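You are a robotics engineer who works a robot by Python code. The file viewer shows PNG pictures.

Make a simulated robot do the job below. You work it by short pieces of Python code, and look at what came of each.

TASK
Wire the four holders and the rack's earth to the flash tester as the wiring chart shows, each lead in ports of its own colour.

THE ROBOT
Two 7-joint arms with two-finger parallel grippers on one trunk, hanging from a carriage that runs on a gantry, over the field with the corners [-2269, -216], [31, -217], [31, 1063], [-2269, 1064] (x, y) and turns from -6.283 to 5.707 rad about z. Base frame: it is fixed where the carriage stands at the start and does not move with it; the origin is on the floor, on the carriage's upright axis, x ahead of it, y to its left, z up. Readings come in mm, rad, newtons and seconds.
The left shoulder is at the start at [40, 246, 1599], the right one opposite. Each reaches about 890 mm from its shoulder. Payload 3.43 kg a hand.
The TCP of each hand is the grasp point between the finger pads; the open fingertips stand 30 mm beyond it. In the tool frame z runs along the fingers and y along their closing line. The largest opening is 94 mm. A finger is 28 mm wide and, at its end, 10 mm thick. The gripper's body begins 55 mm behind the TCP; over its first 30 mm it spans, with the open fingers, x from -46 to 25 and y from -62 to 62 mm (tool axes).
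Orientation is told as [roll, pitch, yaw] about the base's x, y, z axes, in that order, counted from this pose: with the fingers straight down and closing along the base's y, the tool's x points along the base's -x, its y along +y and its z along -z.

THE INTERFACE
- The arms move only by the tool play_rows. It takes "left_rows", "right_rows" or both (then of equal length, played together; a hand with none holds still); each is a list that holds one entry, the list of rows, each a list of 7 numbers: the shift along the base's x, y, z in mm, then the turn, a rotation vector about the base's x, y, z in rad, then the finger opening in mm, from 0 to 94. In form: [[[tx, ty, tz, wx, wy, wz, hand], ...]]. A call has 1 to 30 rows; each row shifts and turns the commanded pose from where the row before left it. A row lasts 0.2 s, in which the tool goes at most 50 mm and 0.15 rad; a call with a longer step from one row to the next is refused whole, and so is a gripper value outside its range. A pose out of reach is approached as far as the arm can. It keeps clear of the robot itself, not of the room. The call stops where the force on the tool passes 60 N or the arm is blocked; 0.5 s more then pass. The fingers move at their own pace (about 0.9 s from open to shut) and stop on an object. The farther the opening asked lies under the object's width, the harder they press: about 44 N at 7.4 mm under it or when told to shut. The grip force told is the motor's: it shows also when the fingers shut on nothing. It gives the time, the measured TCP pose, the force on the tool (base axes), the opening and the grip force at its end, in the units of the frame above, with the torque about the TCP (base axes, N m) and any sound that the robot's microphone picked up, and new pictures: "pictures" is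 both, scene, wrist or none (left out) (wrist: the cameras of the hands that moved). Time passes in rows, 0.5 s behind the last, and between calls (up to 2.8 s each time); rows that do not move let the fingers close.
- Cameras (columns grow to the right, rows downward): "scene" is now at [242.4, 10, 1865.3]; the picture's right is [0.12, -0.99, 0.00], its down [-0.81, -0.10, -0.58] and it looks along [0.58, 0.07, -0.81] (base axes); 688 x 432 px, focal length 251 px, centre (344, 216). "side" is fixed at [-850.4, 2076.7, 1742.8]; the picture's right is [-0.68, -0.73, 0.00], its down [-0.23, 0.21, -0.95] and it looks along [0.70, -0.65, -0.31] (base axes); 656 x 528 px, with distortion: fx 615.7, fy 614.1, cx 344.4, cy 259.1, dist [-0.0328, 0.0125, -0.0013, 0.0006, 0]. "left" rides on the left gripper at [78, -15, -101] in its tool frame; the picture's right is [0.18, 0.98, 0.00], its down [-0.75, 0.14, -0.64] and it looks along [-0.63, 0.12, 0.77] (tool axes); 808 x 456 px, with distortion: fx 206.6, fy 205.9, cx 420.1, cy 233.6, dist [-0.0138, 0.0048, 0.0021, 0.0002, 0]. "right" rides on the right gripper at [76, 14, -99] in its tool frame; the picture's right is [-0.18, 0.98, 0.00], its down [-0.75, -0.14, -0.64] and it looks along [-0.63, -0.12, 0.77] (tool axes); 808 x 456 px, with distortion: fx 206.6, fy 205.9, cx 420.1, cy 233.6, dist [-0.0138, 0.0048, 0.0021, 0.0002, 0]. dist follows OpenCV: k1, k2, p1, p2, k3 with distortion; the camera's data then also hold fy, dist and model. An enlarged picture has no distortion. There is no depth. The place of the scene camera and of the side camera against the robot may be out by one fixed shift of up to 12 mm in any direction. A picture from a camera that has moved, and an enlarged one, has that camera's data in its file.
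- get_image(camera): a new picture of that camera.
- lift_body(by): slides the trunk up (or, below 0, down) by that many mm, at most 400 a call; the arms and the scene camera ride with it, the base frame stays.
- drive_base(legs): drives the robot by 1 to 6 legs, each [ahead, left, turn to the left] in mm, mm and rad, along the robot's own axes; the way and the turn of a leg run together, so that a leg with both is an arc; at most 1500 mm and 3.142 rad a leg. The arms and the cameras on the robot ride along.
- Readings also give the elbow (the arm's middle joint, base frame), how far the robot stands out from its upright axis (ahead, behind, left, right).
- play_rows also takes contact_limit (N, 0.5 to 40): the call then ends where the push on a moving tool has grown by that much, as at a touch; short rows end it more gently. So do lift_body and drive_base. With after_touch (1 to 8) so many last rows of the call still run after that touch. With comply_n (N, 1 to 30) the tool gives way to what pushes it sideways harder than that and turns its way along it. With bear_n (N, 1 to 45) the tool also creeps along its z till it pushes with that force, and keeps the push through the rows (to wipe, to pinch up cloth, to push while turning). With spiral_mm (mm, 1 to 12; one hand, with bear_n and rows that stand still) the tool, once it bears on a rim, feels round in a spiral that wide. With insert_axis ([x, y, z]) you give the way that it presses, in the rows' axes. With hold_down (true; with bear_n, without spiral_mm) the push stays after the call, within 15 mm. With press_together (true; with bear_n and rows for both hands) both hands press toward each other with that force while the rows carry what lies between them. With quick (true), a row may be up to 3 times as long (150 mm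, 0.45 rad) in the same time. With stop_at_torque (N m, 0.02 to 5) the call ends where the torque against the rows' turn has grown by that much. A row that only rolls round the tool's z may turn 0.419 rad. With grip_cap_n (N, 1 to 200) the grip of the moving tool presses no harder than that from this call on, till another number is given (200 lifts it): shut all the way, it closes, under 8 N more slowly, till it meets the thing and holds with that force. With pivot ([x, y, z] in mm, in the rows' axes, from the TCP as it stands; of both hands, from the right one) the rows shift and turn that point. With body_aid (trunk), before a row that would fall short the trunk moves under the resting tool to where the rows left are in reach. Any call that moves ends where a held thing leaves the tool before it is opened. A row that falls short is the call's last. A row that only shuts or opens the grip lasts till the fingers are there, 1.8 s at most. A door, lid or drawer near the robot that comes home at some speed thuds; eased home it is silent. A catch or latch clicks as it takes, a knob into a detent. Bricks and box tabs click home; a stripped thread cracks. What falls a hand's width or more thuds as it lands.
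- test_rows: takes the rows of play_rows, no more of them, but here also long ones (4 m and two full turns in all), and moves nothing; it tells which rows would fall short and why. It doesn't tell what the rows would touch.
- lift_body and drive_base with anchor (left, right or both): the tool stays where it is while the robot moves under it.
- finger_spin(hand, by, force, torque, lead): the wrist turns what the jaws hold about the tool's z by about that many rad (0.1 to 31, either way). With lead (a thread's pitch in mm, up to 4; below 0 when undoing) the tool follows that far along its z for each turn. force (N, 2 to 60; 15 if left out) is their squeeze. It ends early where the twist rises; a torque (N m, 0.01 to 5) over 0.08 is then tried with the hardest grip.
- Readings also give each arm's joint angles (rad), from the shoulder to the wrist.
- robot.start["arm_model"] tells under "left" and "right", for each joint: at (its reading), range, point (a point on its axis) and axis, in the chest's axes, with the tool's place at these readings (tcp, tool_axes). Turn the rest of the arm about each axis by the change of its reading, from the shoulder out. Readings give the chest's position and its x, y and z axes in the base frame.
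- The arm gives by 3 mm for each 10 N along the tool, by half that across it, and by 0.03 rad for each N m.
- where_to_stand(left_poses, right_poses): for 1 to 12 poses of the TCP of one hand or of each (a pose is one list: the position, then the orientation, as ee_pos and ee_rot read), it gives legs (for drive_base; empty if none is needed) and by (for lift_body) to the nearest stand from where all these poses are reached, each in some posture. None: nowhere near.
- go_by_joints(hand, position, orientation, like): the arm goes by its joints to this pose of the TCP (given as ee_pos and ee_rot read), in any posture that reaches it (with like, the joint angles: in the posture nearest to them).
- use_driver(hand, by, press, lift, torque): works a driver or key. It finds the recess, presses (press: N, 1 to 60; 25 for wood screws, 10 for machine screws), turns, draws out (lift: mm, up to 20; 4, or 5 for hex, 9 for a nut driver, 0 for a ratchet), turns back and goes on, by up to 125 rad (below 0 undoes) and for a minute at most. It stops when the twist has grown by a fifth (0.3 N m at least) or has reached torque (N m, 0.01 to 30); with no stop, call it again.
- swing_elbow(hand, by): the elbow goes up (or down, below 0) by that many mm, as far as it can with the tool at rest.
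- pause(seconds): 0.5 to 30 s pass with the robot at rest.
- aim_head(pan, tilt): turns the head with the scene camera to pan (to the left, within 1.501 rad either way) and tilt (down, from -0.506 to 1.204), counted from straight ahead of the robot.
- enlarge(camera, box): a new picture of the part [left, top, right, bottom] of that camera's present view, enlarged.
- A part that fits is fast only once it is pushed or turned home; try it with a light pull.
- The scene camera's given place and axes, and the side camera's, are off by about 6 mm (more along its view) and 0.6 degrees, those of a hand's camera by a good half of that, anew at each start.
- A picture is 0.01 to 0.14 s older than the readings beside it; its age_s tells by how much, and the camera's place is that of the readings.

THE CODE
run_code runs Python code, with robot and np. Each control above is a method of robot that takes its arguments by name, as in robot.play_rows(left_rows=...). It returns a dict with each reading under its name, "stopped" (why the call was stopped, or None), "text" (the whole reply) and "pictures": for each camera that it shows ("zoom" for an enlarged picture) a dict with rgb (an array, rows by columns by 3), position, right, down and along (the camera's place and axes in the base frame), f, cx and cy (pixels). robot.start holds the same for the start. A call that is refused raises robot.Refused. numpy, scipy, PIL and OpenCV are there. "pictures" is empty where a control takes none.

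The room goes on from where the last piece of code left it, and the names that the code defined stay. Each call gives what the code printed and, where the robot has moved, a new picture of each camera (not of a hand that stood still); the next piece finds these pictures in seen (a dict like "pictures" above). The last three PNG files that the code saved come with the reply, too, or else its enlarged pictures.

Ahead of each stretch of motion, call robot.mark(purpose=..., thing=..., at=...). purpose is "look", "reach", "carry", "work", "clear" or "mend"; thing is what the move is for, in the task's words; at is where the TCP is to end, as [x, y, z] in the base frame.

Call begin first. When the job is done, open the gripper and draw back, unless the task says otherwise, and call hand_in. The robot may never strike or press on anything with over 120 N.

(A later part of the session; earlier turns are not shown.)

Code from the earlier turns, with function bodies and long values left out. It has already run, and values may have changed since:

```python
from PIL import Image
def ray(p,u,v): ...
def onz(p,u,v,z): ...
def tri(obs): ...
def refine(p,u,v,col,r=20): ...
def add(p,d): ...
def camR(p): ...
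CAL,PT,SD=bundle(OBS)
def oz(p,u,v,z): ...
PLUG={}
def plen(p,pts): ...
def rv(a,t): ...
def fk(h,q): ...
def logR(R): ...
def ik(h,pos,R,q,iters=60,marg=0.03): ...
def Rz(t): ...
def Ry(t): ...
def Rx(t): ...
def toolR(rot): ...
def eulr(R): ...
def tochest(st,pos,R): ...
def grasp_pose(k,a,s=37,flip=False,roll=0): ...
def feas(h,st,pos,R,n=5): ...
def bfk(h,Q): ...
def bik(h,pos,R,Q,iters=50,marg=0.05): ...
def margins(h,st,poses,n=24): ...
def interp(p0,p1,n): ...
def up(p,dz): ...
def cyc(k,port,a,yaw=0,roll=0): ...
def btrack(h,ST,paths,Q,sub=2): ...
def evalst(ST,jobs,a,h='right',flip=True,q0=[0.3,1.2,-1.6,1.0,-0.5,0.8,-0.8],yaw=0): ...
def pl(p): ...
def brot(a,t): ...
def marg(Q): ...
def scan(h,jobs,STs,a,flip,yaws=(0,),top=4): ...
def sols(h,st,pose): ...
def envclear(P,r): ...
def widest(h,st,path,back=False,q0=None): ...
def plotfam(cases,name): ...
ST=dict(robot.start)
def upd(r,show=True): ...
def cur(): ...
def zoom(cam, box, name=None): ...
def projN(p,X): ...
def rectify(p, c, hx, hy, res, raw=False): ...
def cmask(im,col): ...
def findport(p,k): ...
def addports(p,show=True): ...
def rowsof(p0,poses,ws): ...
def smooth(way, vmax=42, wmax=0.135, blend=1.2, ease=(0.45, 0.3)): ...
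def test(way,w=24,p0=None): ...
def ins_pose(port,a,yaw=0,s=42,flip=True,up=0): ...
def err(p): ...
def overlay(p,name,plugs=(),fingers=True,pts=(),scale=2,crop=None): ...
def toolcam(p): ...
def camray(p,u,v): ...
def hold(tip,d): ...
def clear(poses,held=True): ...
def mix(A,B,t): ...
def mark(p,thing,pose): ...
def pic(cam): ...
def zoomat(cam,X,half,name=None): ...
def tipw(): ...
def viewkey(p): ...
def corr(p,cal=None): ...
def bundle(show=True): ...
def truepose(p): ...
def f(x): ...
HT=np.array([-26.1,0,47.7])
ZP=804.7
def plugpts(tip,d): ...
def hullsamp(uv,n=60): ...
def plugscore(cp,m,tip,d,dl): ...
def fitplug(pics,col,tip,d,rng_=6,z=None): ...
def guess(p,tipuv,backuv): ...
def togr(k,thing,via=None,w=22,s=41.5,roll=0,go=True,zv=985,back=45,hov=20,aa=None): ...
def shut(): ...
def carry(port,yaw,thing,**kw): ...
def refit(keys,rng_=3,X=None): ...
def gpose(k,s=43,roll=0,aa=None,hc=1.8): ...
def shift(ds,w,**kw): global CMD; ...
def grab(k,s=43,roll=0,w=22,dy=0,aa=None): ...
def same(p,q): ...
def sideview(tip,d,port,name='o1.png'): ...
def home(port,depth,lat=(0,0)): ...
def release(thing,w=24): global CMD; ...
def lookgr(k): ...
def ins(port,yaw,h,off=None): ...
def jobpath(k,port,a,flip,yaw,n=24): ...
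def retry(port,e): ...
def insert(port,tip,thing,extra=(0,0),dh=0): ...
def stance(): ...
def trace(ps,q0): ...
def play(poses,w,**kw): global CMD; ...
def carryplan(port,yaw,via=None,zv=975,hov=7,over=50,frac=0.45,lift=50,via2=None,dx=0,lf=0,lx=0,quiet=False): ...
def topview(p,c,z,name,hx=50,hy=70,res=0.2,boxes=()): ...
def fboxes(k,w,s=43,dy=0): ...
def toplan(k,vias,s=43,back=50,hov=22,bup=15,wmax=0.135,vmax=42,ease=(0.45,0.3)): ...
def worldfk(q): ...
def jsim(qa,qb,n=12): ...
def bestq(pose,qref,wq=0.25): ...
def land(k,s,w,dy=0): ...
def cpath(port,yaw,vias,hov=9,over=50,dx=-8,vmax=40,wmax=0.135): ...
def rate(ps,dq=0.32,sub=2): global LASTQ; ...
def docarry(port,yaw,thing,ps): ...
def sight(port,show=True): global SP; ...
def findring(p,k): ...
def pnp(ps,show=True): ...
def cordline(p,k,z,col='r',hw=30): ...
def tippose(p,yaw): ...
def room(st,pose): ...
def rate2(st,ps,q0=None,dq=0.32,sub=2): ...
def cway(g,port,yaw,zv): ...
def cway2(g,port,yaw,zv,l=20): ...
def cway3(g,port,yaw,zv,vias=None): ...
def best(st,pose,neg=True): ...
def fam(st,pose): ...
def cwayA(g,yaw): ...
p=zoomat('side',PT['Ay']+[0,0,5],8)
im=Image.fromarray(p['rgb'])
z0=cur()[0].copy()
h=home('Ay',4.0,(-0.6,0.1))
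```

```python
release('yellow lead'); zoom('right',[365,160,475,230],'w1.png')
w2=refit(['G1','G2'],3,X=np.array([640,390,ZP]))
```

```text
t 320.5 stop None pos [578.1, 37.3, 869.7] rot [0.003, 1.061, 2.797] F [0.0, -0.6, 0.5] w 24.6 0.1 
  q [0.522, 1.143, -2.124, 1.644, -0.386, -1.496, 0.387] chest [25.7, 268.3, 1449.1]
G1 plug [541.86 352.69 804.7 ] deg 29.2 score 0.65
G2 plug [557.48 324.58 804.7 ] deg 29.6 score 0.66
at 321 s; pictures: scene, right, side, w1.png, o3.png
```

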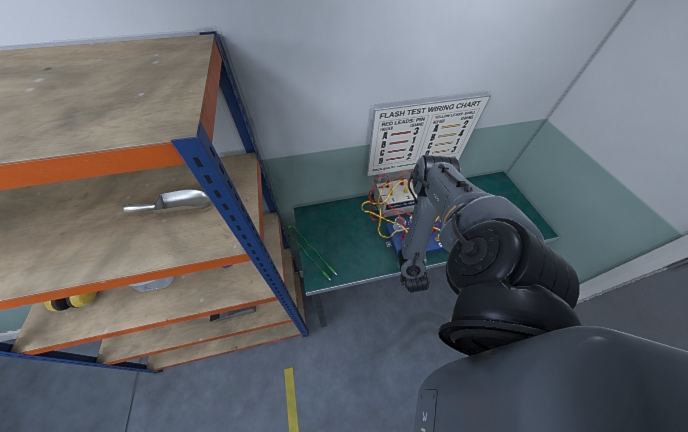

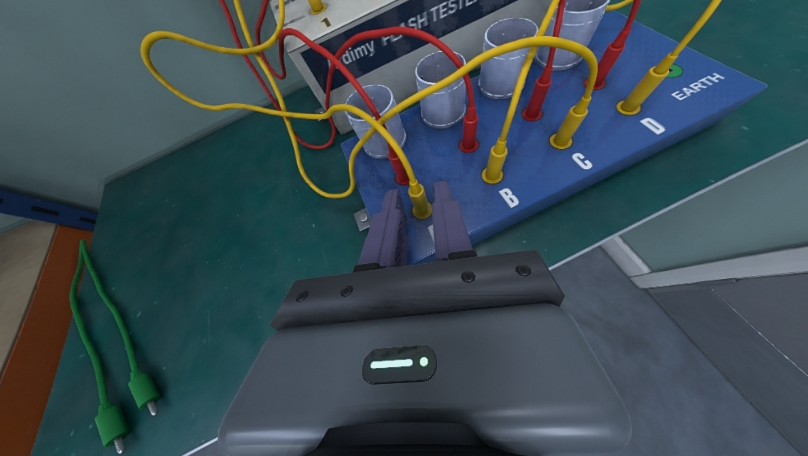

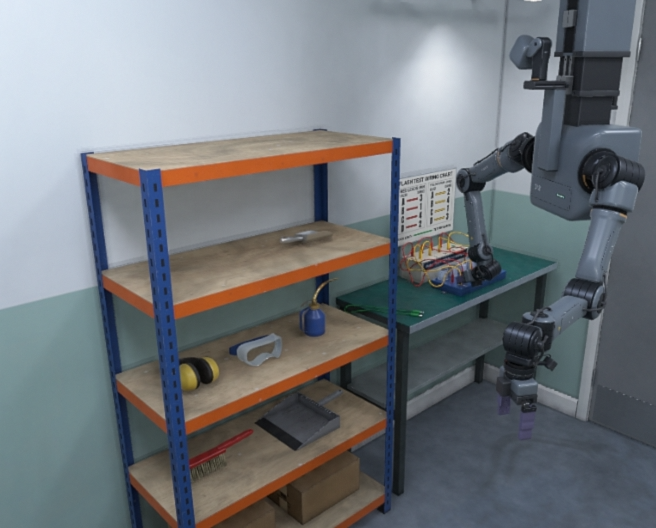

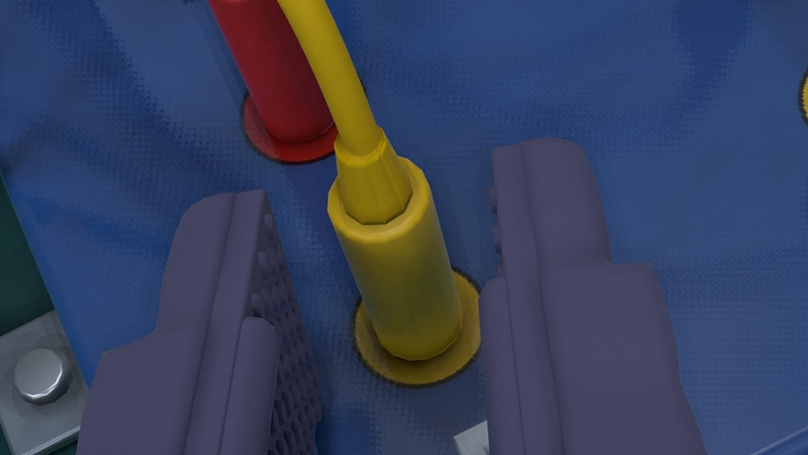

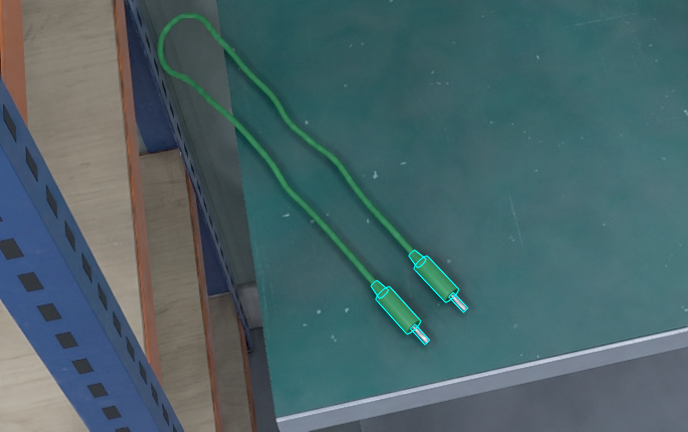

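```python
px=[(375,284),(287,188),(270,163),(215,105),(168,70),(162,45),(180,18),(205,18),(235,60),(275,100),(290,125),(335,160),(375,212),(414,252)]
zz=[804,801,801,797,785,780,780,790,801,801,801,801,801,804]
P=np.array([oz(w2,u,v,z) for (u,v),z in zip(px,zz)]); print(P.round(),np.linalg.norm(np.diff(P,axis=0),axis=1).sum())
st=stance(); c=cur(); g=gpose('G2',42.5); print(g[0],clear([g],False),fam(st,g),fam(st,up(g,22)))
b=(c[0]-55*c[1][:,2]+[0,0,15],c[1])
for v in ((560,190,940,0.45),(560,150,950,0.3)):
    way=[c,b,(np.array(v[:3],float),mix(c[1],g[1],v[3])),(g[0]+[-10,-15,70],mix(c[1],g[1],0.85)),up(g,22)]
    ps=smooth(way); m,ms=rate(ps+[g]); print(len(ps),m,ms[::2],LASTQ.round(2),test(ps+[g]),clear(ps[2:],False))
qg=LASTQ.copy()
def cwayE(g,yaw):
    hv=ins('Eg',yaw,8)
    return smooth([g,(g[0]+[0,0,25],mix(g[1],hv[1],0.04)),(g[0]+[10,-40,80],mix(g[1],hv[1],0.35)),(np.array([575,130,925.]),mix(g[1],hv[1],0.8)),(np.array([535,20,920.]),hv[1]),(np.array([535,-190,915.]),hv[1]),(hv[0]+[-15,0,25],hv[1]),hv],vmax=38,blend=0.9)
for yaw in (-0.2,-0.4,-0.6):
    p3=cwayE(g,yaw); m,ms,q=rate2(st,[g]+p3+[ins('Eg',yaw,-14)],qg); print(yaw,len(p3),m,ms[::3],q,clear(p3[1:-2]))
print([(p[0]+p[1]@HT).round() for p in p3])
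```

```text
[[588. 378. 804.]
 [671. 424. 801.]
 [692. 433. 801.]
 [748. 465. 797.]
 [791. 496. 785.]
 [817. 498. 780.]
 [838. 483. 780.]
 [827. 464. 790.]
 [779. 446. 801.]
 [740. 423. 801.]
 [718. 416. 801.]
 [684. 389. 801.]
 [640. 369. 801.]
 [605. 349. 804.]] 565.6036989267376
[596.94 346.99 833.48] {'bench': (3, 0), 'shelf': (40, 0)} [('dn-', [0.45, 0.37, 0.56, 0.5, -1.11, -1.61, -2.17], [457.0, 241.0, 1181.0], 0.35), ('dn+', [0.5, 0.21, 0.34, 0.55, 1.06, -1.65, 2.17], [420.0, 291.0, 1173.0], 0.36), ('up', [0.98, 0.57, -2.14, 0.55, -1.07, 0.72, -0.98], [519.0, 298.0, 1269.0], 0.4)] [('dn-', [0.44, 0.31, 0.75, 0.6, -1.25, -1.8, -2.1], [443.0, 246.0, 1173.0], 0.21), ('dn+', [0.47, 0.24, 0.2, 0.61, 1.24, -1.8, 2.05], [422.0, 283.0, 1171.0], 0.21), ('up', [1.07, 0.67, -2.15, 0.76, -1.05, 0.65, -0.9], [544.0, 282.0, 1299.0], 0.41)]
16 0.27 [0.49, 0.43, 0.45, 0.42, 0.49, 0.45, 0.45, 0.49, 0.55, 0.52, 0.47, 0.46, 0.48, 0.44, 0.45, 0.42, 0.39] [ 0.93  0.51 -2.05  0.37 -1.19  0.7  -1.12] every row is in reach {'bench': (25, 13), 'rack': (59, 0), 'shelf': (40, 13)}
16 0.26 [0.49, 0.43, 0.44, 0.45, 0.44, 0.43, 0.45, 0.51, 0.57, 0.56, 0.47, 0.46, 0.48, 0.44, 0.45, 0.42, 0.39] [ 0.93  0.51 -2.05  0.37 -1.19  0.7  -1.12] every row is in reach {'bench': (25, 13), 'shelf': (40, 13)}
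-0.2 23 0.18 [0.38, 0.48, 0.49, 0.51, 0.59, 0.61, 0.52, 0.53, 0.29, 0.22, 0.2, 0.21, 0.23, 0.28, 0.45, 0.54] [-0.58  0.06  1.43  1.01 -0.41  0.21 -2.77] {'bench': (37, 0), 'rack': (31, 19), 'shelf': (56, 0)}
-0.4 23 0.21 [0.38, 0.47, 0.51, 0.5, 0.54, 0.62, 0.57, 0.54, 0.58, 0.42, 0.41, 0.29, 0.29, 0.49, 0.7, 0.78] [-0.46 -0.02  1.5   1.14 -0.26  0.04 -2.77] {'bench': (36, 0), 'rack': (31, 19), 'shelf': (55, 0)}
-0.6 24 0.34 [0.37, 0.47, 0.45, 0.48, 0.44, 0.47, 0.58, 0.54, 0.58, 0.46, 0.42, 0.48, 0.59, 0.68, 0.78, 0.88, 0.86] [-0.77  1.1  -0.95  1.18  0.52 -0.98 -0.38] {'bench': (35, 0), 'rack': (31, 20), 'shelf': (53, 0)}
[array([557., 325., 820.]), array([561., 320., 833.]), array([566., 313., 842.]), array([572., 306., 851.]), array([579., 298., 860.]), array([582., 283., 865.]), array([583., 258., 866.]), array([583., 231., 866.]), array([584., 203., 867.]), array([584., 176., 868.]), array([585., 148., 870.]), array([583., 117., 872.]), array([577.,  82., 873.]), array([569.,  46., 873.]), array([562.,   9., 873.]), array([559., -28., 873.]), array([559., -65., 872.]), array([ 559., -102.,  871.]), array([ 559., -139.,  871.]), array([ 559., -175.,  870.]), array([ 572., -209.,  868.]), array([ 599., -227.,  863.]), array([ 616., -232.,  852.]), array([ 622., -232.,  842.])]
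at 321 s; pictures: scene, side
```

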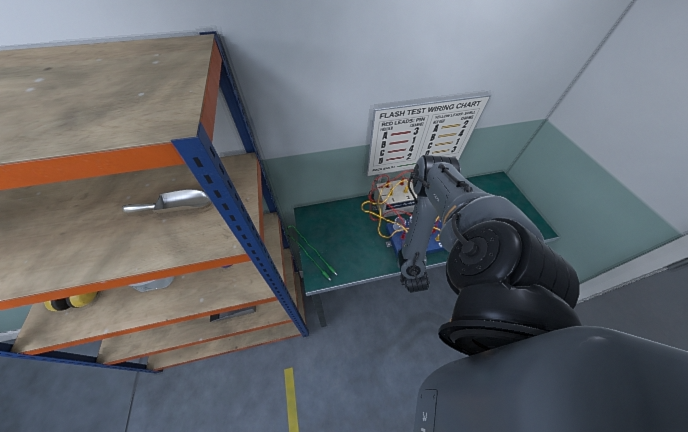

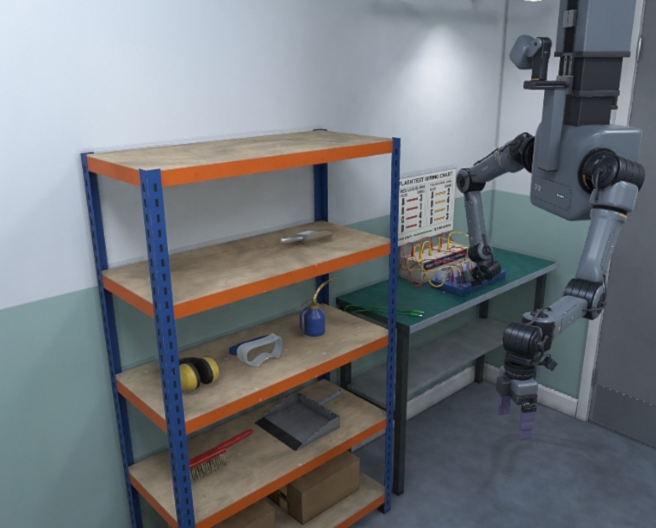

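```python
way=[c,b,(np.array([560,190,940.]),mix(c[1],g[1],0.45)),(g[0]+[-10,-15,70],mix(c[1],g[1],0.85)),up(g,22)]
ps=smooth(way); t=test(ps+[up(g,-4)]); print(t)
if t=='every row is in reach':
    mark('reach','green lead',g); play(ps,[24,24,24]+[22]*(len(ps)-3)); print(err(ps[-1]),ST['right_elbow']); lookgr('G2')
```

```text
every row is in reach
t 324.2 stop None pos [600.3, 349.1, 855.9] rot [0.001, -0.523, -2.626] F [-0.5, -0.3, 0.9] w 22.7 0.1 
  q [1.084, 0.656, -2.211, 0.747, -1.011, 0.691, -0.867] chest [26.6, 268.4, 1449.9]
(array([3.36, 2.11, 0.42]), array([-0.46, -0.95, -0.31])) [544.2, 286.4, 1301.7]
hand plug [558.26 325.97 804.7 ] deg 28.9 score 0.7
scene plug [557.36 324.84 804.7 ] deg 28.8 score 0.51
at 324 s; pictures: scene, right, side, o1.png
```

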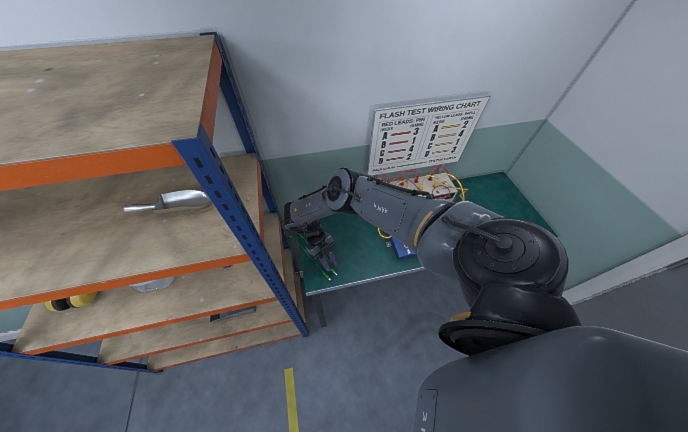

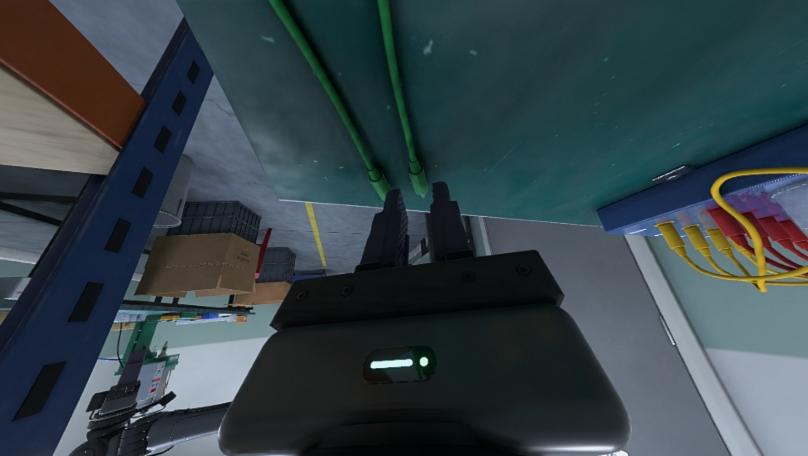

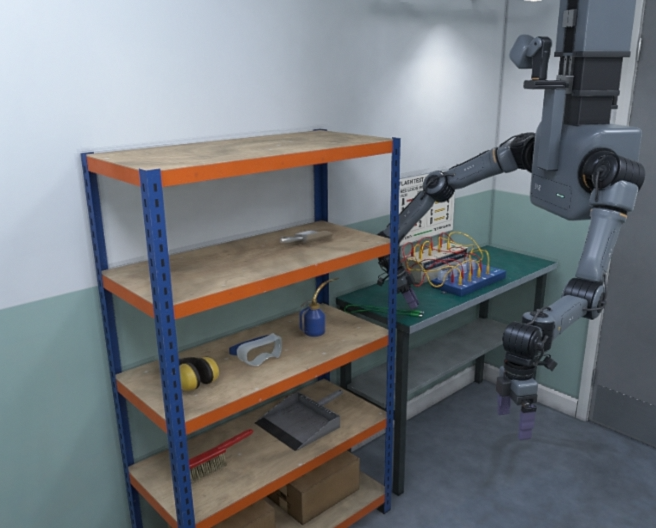

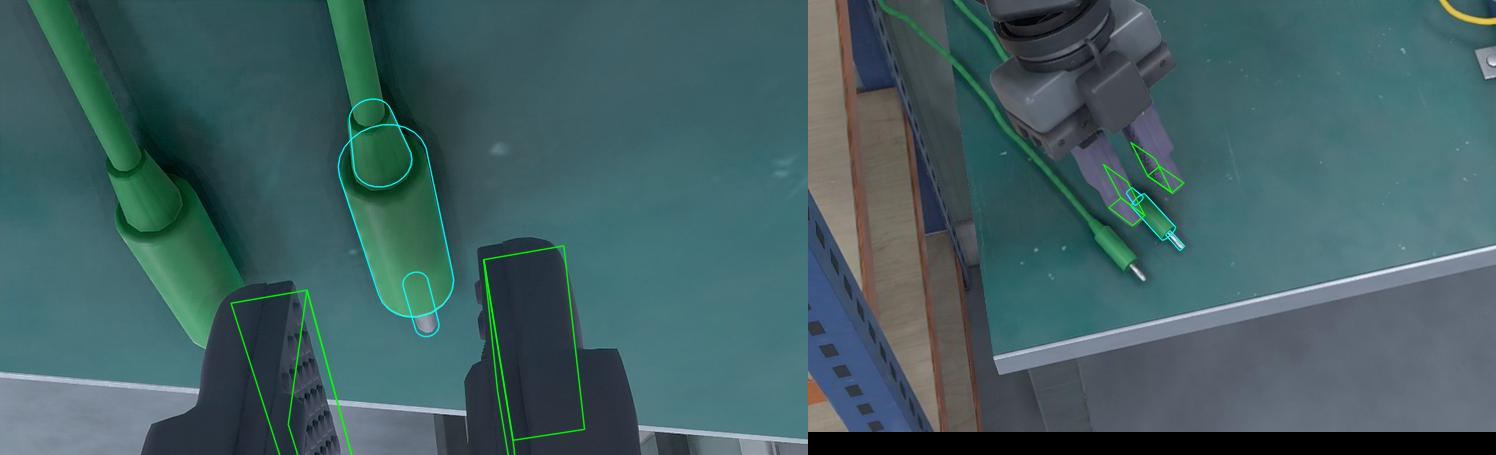

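```python
CMD=None
ok=grab('G2',s=42.5); print(ok,PLUG['G2'])
c=cur()
for yaw in (-0.4,-0.55):
    ps=cwayE(c,yaw); print(yaw,len(ps),rate(ps+[ins('Eg',yaw,-14)])[0],clear(ps[1:-2]),test(ps+[ins('Eg',yaw,-18)],0))
```

```text
plug [558.15 325.92 804.7 ] deg 28.9 score 0.7
t 326.7 stop stopped in row 9 (right hand): the force on the tool changed by as much as was asked; the commanded pose now lies on the row's line, as far along as the tool got pos [597.2, 344.2, 833.4] rot [-0.001, -0.523, -2.635] F [1.1, -0.9, -0.4] w 22.7 0.2 
  q [1.021, 0.597, -2.234, 0.641, -0.965, 0.745, -0.857] chest [26.6, 268.4, 1449.8]
err (array([-0.78, -2.51, -0.08]), array([ 1.05, -0.1 , -4.1 ]))
t 327.4 stop None pos [595.9, 344.6, 833.3] rot [-0.001, -0.523, -2.635] F [1.0, 1.4, 0.9] w 10.7 43.4 
  q [1.021, 0.602, -2.231, 0.646, -0.965, 0.74, -0.857] chest [26.6, 268.4, 1449.8]
True (array([558.39, 324.55, 804.7 ]), array([0.87, 0.49, 0.  ]))
-0.4 23 0.21 {'bench': (36, 0), 'rack': (31, 19), 'shelf': (58, 0)} right hand would fall short: row 19, 20, 21, 22 (row 19: joint 3 at its end (1 is at the shoulder); short by 8.0 mm and 0.0 rad; another posture of the arm reaches the last pose; with body_aid the robot looks for a place from which the rows are in reach)
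-0.55 24 0.41 {'bench': (35, 0), 'rack': (31, 20), 'shelf': (56, 0)} every row is in reach
at 327 s; pictures: scene, right, side, w1.png
```

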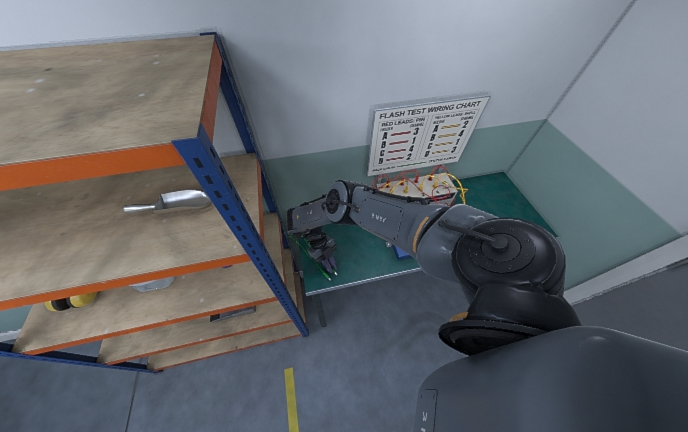

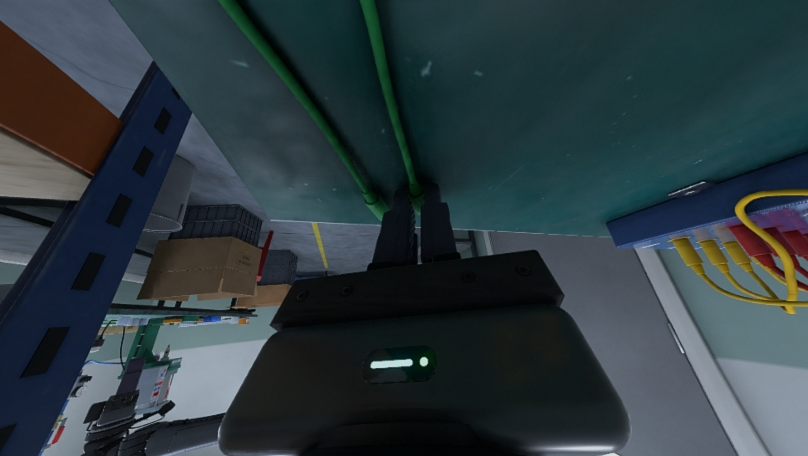

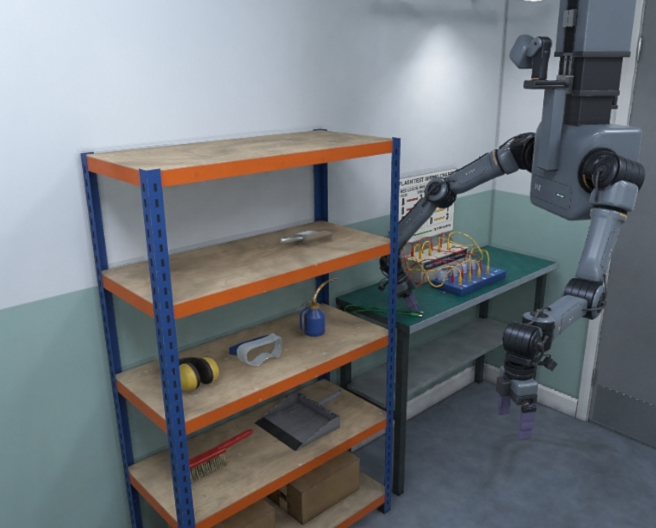

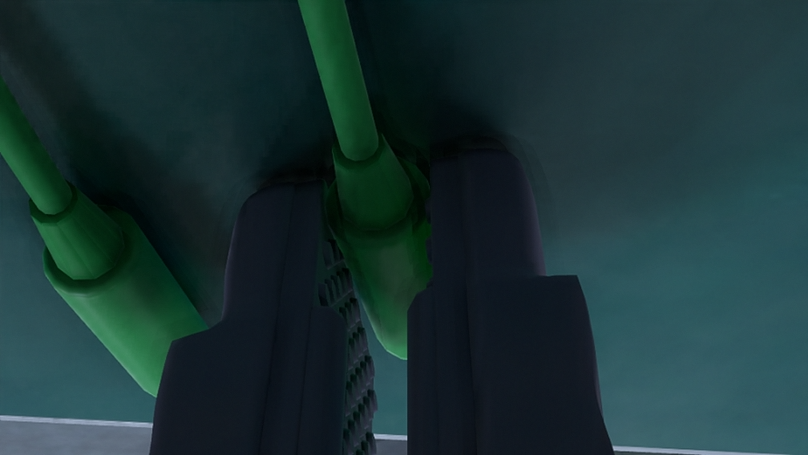

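```python
yaw=-0.55
if test(cwayE(c,-0.5)+[ins('Eg',-0.5,-18)],0)=='every row is in reach' and rate(cwayE(c,-0.5))[0]>0.3: yaw=-0.5
print(yaw); ps=cwayE(c,yaw); res=docarry('Eg',yaw,'green lead',ps)
```

```text
-0.5
24 room 0.31 {'bench': (35, 0), 'rack': (30, 20), 'shelf': (57, 0)} every row is in reach
t 334.3 stop None pos [597.8, -218.7, 891.4] rot [0.003, 1.06, 2.646] F [-0.4, 0.3, -0.2] w 10.7 43.9 
  q [0.169, 1.176, -2.33, 1.29, 0.119, -1.171, 0.475] chest [26.4, 267.0, 1450.6]
(array([ 1.37, -0.11,  3.22]), array([-1.63,  0.07,  1.79])) [521.6, 20.9, 1298.4]
pnp ['Ar', 'Cr', 'Dr', '1y', '2y', '1r', '2r', '3y', 'Tg', '3r'] [ 1.34  1.65  0.85 -1.   -3.57 -2.13] rms 0.5613668749451382
tip-port [-0.24 -0.2   8.44] axis [0. 0. 1.] true-read [-2.61  0.2  -2.78]
at 336 s; pictures: scene, right, side, o1.png
```

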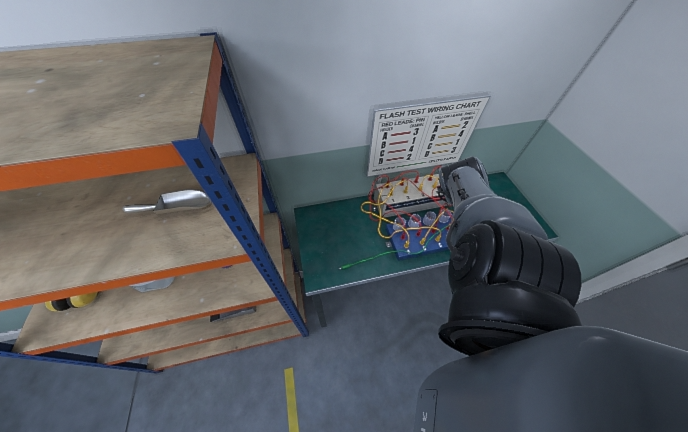

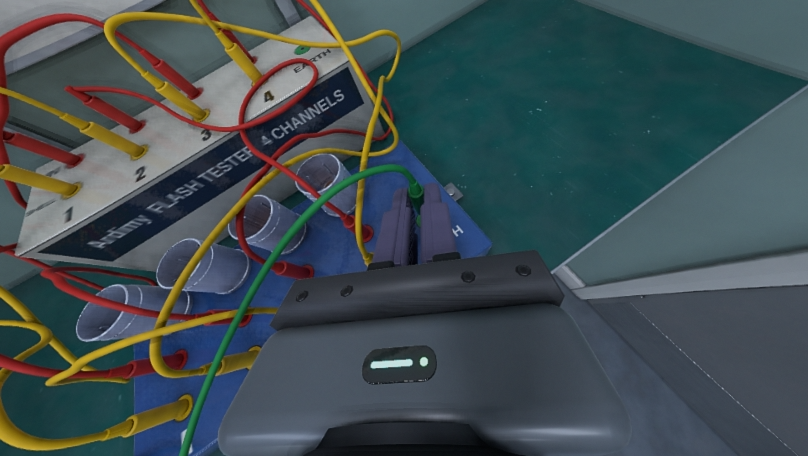

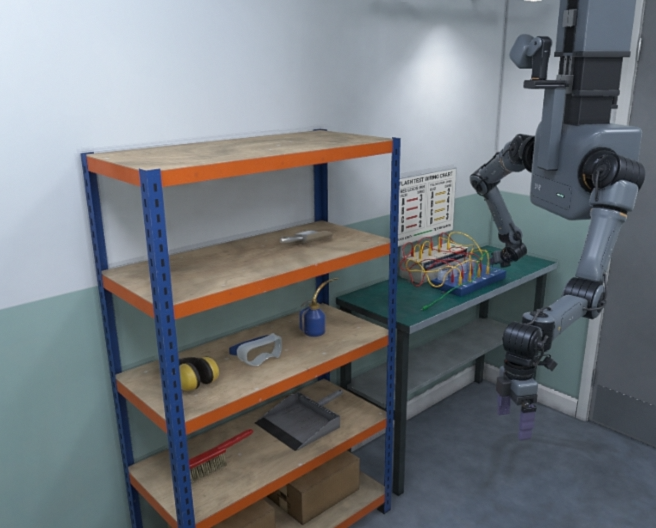

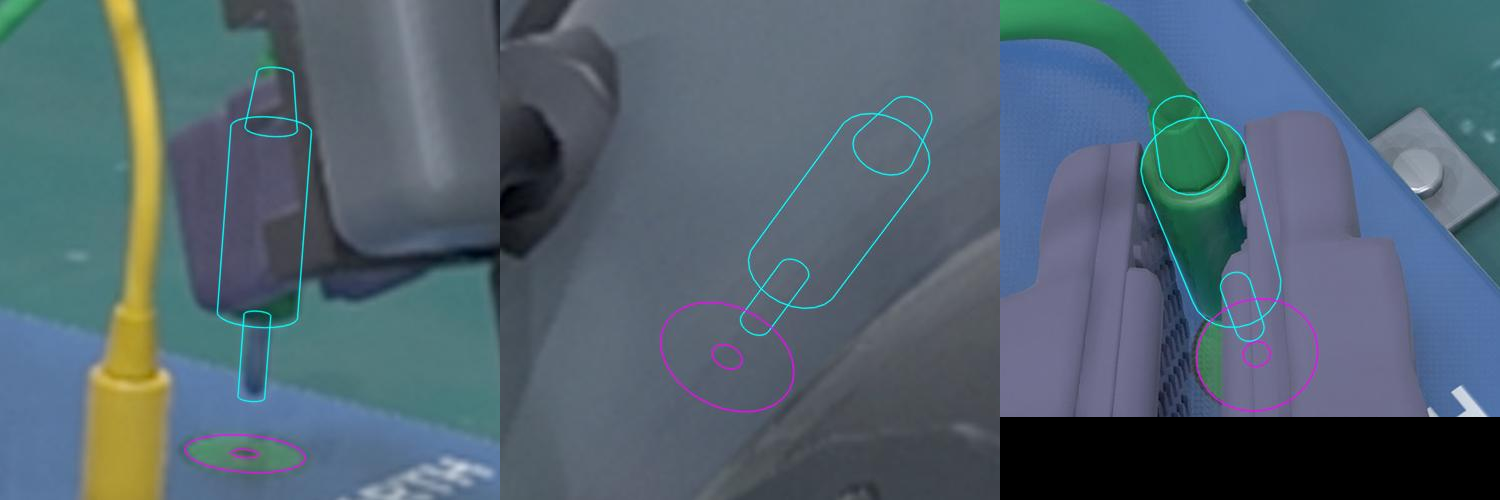

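```python
h=insert('Eg',res[0],'green lead',extra=(-0.45,0.3),dh=0.6); print(h)
```

```text
t 338.7 stop None pos [595.7, -217.4, 872.3] rot [0.008, 1.067, 2.651] F [0.9, -1.3, 5.6] w 10.7 44.2 
  q [0.049, 1.148, -2.171, 1.218, 0.143, -1.15, 0.401] chest [27.0, 267.0, 1449.3]
depth 10.1
t 340.0 stop None pos [596.6, -219.0, 866.0] rot [0.007, 1.071, 2.65] F [-3.4, 2.9, 16.5] w 10.7 43.7 
  q [0.03, 1.127, -2.149, 1.185, 0.122, -1.147, 0.415] chest [27.1, 267.0, 1449.4]
heard snap
pnp ['By', 'Ar', 'Cr', 'Dr', '1y', '2y', '1r', '3y', '3r'] [ 1.22  2.23  0.39 -1.76 -0.89 -0.95] rms 0.3465948796908102
tip-port [  0.16   0.08 -14.67] axis [-0.01  0.01  1.  ] true-read [-1.5   1.14 -0.87]
snap
at 340 s; pictures: scene, right, side, o1.png
```

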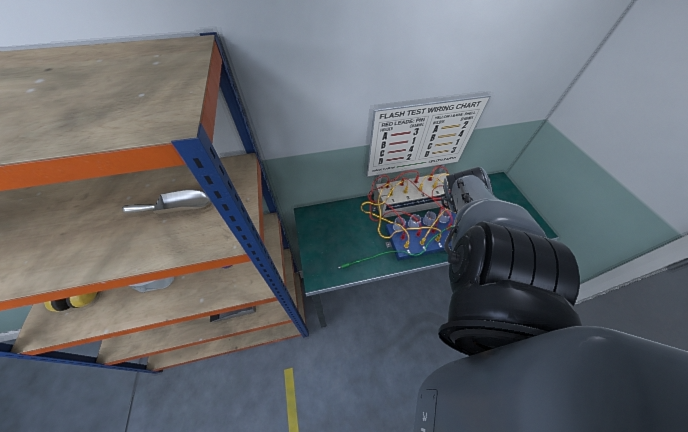

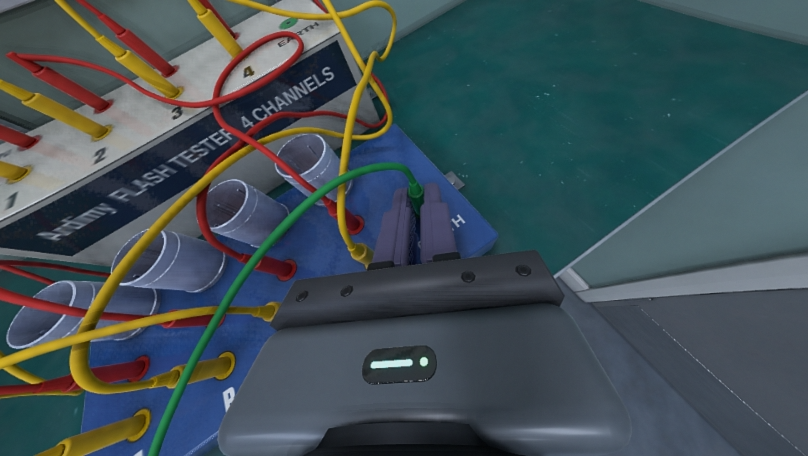

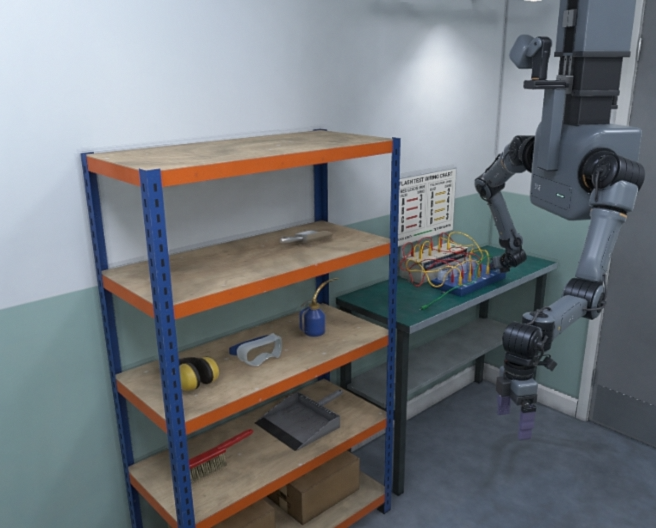

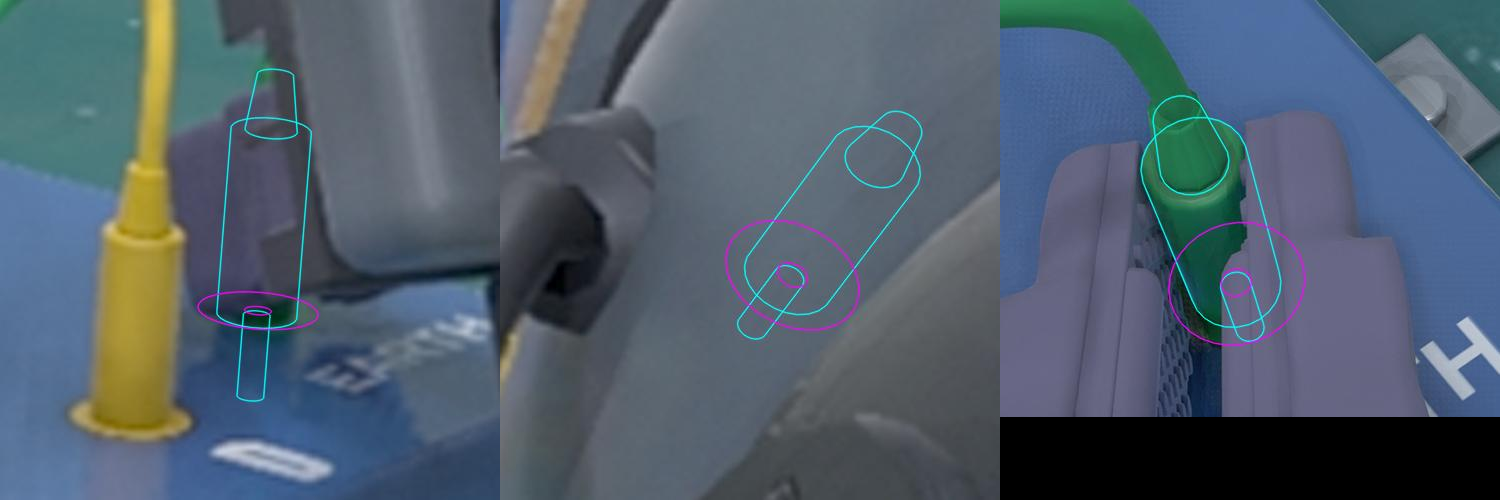

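```python
release('green lead',22); zoom('right',[365,160,475,230],'w1.png')
w2=zoomat('scene',np.array([585,230,ZP]),57,'w2.png')
w3=zoomat('side',np.array([700,-100,880.]),55,'w3.png')
```

```text
t 340.9 stop None pos [598.7, -216.8, 865.3] rot [0.011, 1.06, 2.648] F [-0.6, 0.1, 0.8] w 22.3 0.1 
  q [0.04, 1.143, -2.149, 1.201, 0.124, -1.133, 0.408] chest [26.7, 267.2, 1449.2]
at 341 s; pictures: scene, right, side, w1.png, w2.png, w3.png
```

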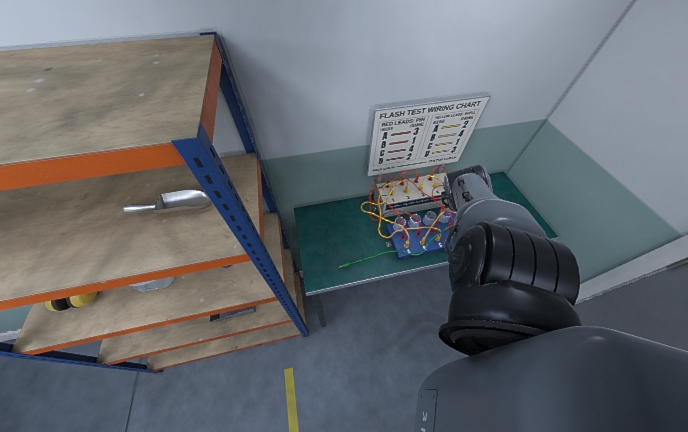

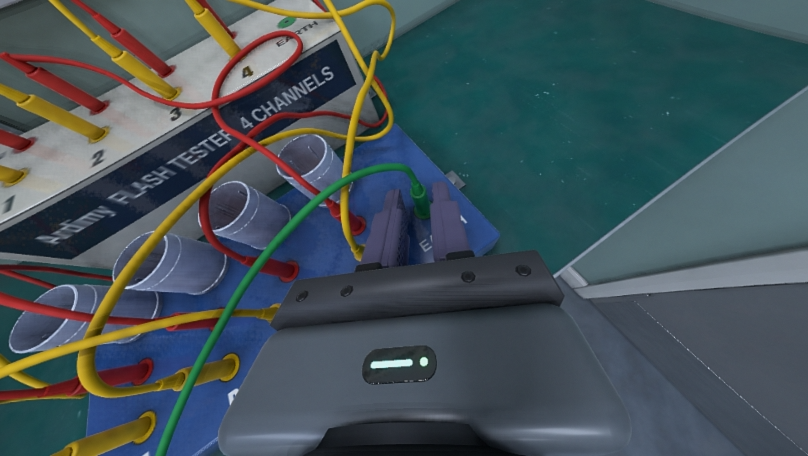

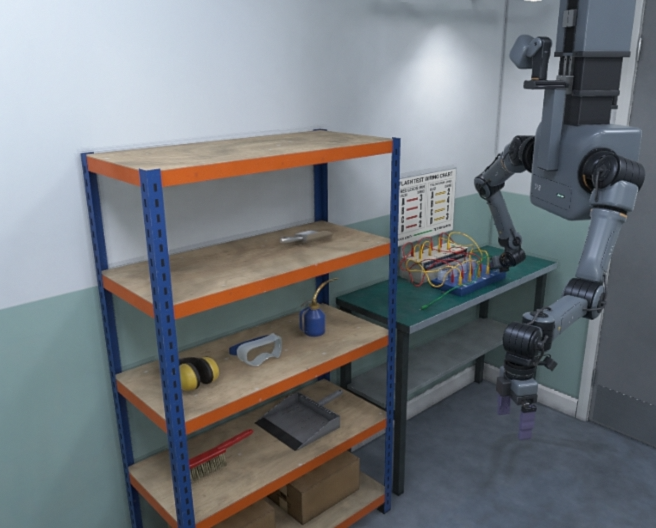

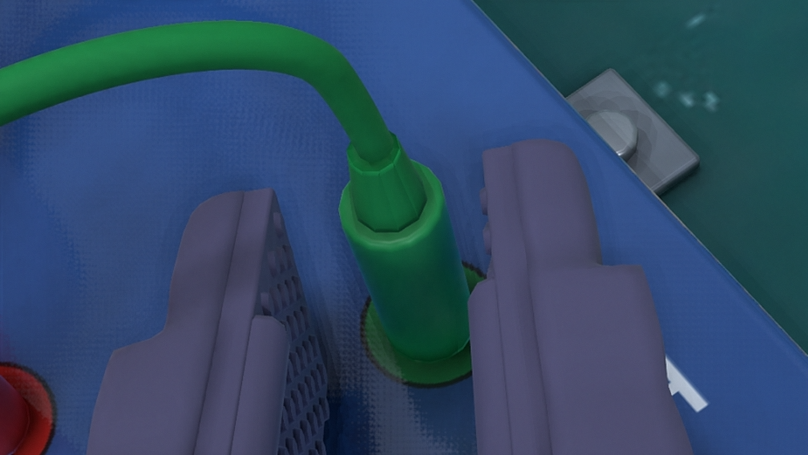

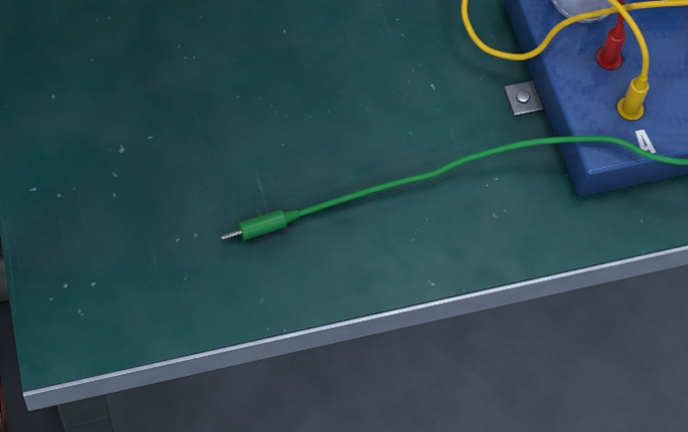

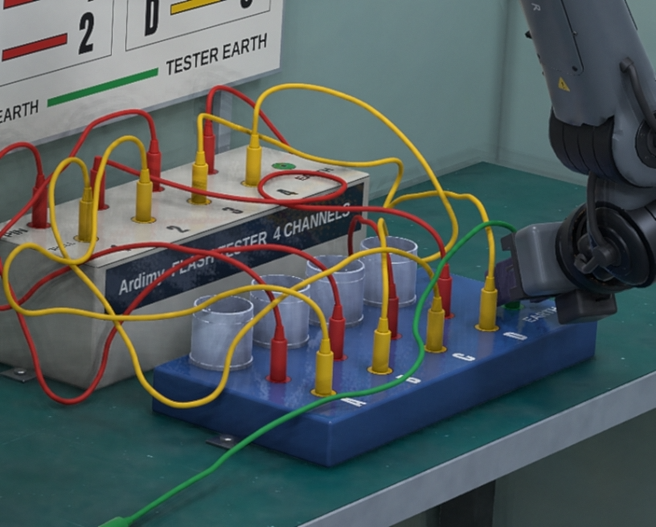

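```python
PLUG['G1']=fitplug([w2],'g',*guess(w2,(221,238),(298,214)),3)
overlay(w2,'o3.png',[PLUG['G1']],fingers=False,scale=1)
HV=zoom('right',[150,0,430,160],'w1.png'); HV=same(HV,SP) if False else HV
SV=zoomat('side',np.array([820,-220,930.]),30,'w3.png')
st=stance(); c=cur(); g=gpose('G1',42.5); print(g[0],clear([g],False),fam(st,g))
b=(c[0]-60*c[1][:,2]+[0,0,15],c[1])
for v in ((520,20,960,0.3),(530,60,970,0.45)):
    way=[c,b,(np.array(v[:3],float),mix(c[1],g[1],v[3])),(g[0]+[-10,0,80],mix(c[1],g[1],0.85)),up(g,22)]
    ps=smooth(way); m,ms=rate(ps+[g]); print(len(ps),m,ms[::2],LASTQ.round(2),test(ps+[g]),clear(ps[2:],False))
```

```text
plug [587.12 312.5  804.7 ] deg -83.6 score 0.67
[592.18 267.41 833.48] {'bench': (3, 0)} [('dn-', [0.3, -0.07, 1.69, 1.28, -1.14, -1.47, -1.17], [314.0, 255.0, 1123.0], 0.33), ('dn+', [0.58, -0.01, 1.65, 1.23, 1.27, -1.4, 2.83], [375.0, 318.0, 1164.0], 0.17), ('up', [-0.06, 1.26, -0.99, 1.44, -0.11, 0.16, 0.82], [532.0, 21.0, 1319.0], 1.08)]
18 -1 [0.68, 0.82, 0.79, 0.73, 0.68, 0.55] [-0.83  1.01 -0.88  1.11  0.72 -0.87 -0.6 ] every row is in reach {'bench': (25, 15), 'rack': (56, 0)}
17 -1 [0.68, 0.82, 0.8, 0.79, 0.66] [-0.83  1.01 -0.88  1.11  0.72 -0.87 -0.6 ] every row is in reach {'bench': (25, 14), 'rack': (56, 0)}
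at 341 s; pictures: scene, side, o3.png, w1.png, w3.png
```

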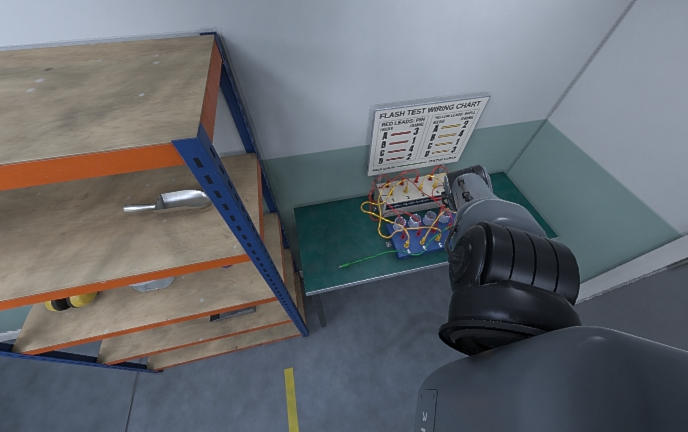

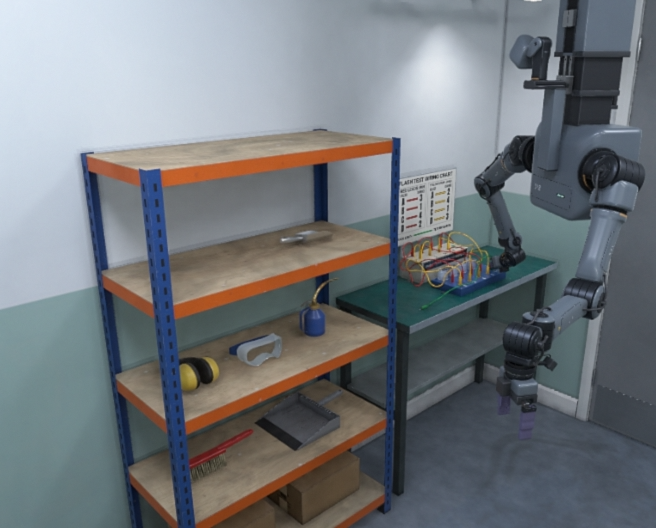

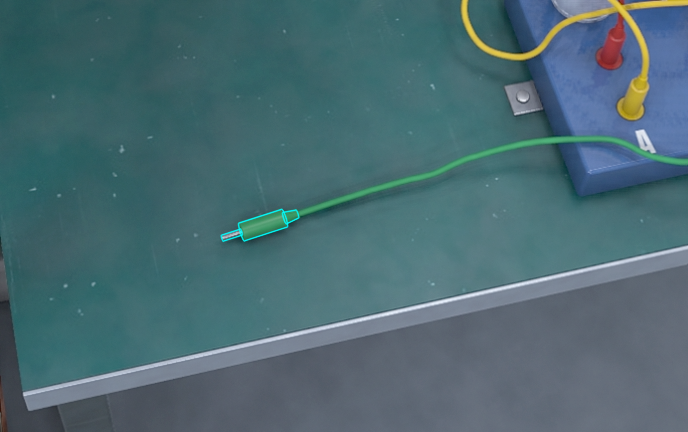

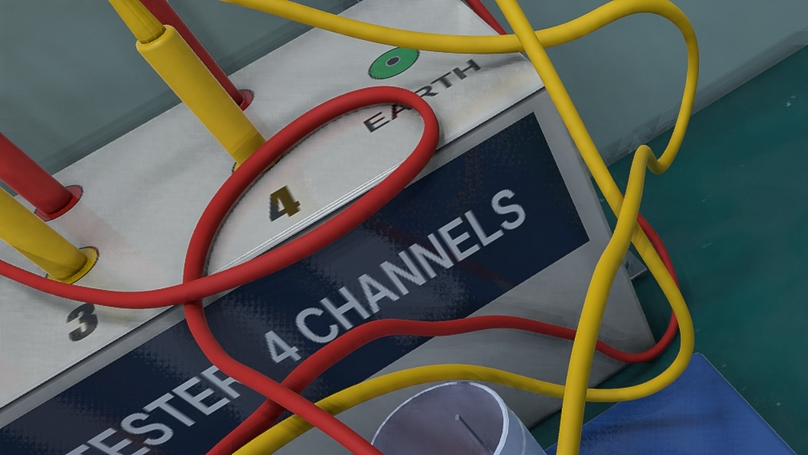

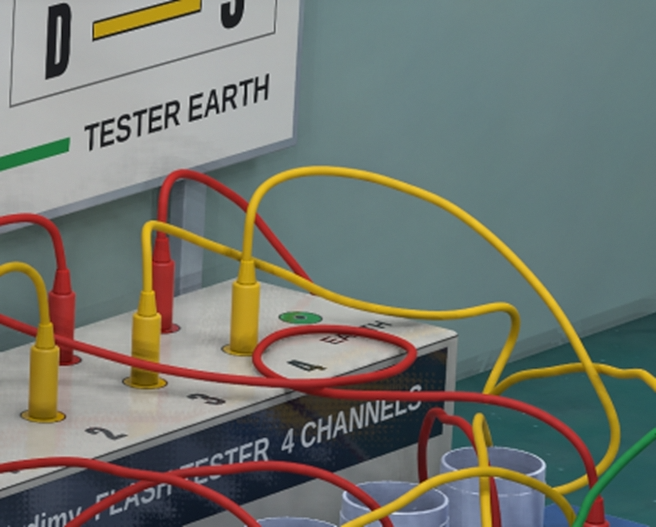

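```python
for vs in ([(520,-60,950,0.35),(540,120,950,0.65)],[(530,-80,930,0.3),(545,120,930,0.7)],[(540,-60,1000,0.5)],[(520,-60,930,0.1),(540,140,930,0.45)]):
    way=[c,b]+[(np.array(v[:3],float),mix(c[1],g[1],v[3])) for v in vs]+[(g[0]+[-10,0,70],mix(c[1],g[1],0.9)),up(g,22)]
    ps=smooth(way); m,ms=rate(ps+[g],dq=0.45); print(vs,len(ps),m,ms[::2],LASTQ.round(2),test(ps+[g])[:60],clear(ps[2:],False))
```

```text
[(520, -60, 950, 0.35), (540, 120, 950, 0.65)] 18 0.17 [0.85, 0.83, 0.79, 0.78, 0.72, 0.17, 0.44, 0.47, 0.43, 0.41, 0.41, 0.44, 0.49, 0.56, 0.39, 0.77, 0.89, 0.96, 1.03] [-0.22  0.28  0.81  1.24 -1.26 -0.65 -0.3 ] every row is in reach {'bench': (25, 15), 'rack': (56, 0)}
[(530, -80, 930, 0.3), (545, 120, 930, 0.7)] 18 -1 [0.85, 0.83, 0.8, 0.82, 0.74, 0.31] [-0.22  0.28  0.81  1.24 -1.26 -0.65 -0.3 ] every row is in reach {'bench': (25, 15), 'rack': (53, 0)}
[(540, -60, 1000, 0.5)] 19 0.0 [0.85, 0.82, 0.8, 0.72, 0.36, 0.62, 0.55, 0.5, 0.46, 0.44, 0.45, 0.47, 0.5, 0.54, 0.59, 0.29, 0.76, 0.88, 0.96, 1.03] [ 0.31 -0.08  1.69  1.28 -1.11 -1.47 -1.2 ] every row is in reach {'bench': (25, 16)}
[(520, -60, 930, 0.1), (540, 140, 930, 0.45)] 19 0.2 [0.85, 0.81, 0.76, 0.65, 0.63, 0.64, 0.53, 0.47, 0.44, 0.43, 0.45, 0.5, 0.4, 0.56, 0.46, 0.69, 0.78, 0.88, 0.96, 1.03] [-0.22  0.28  0.81  1.24 -1.26 -0.65 -0.3 ] every row is in reach {'bench': (25, 16), 'rack': (54, 0)}
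at 341 s; pictures: scene, side
```

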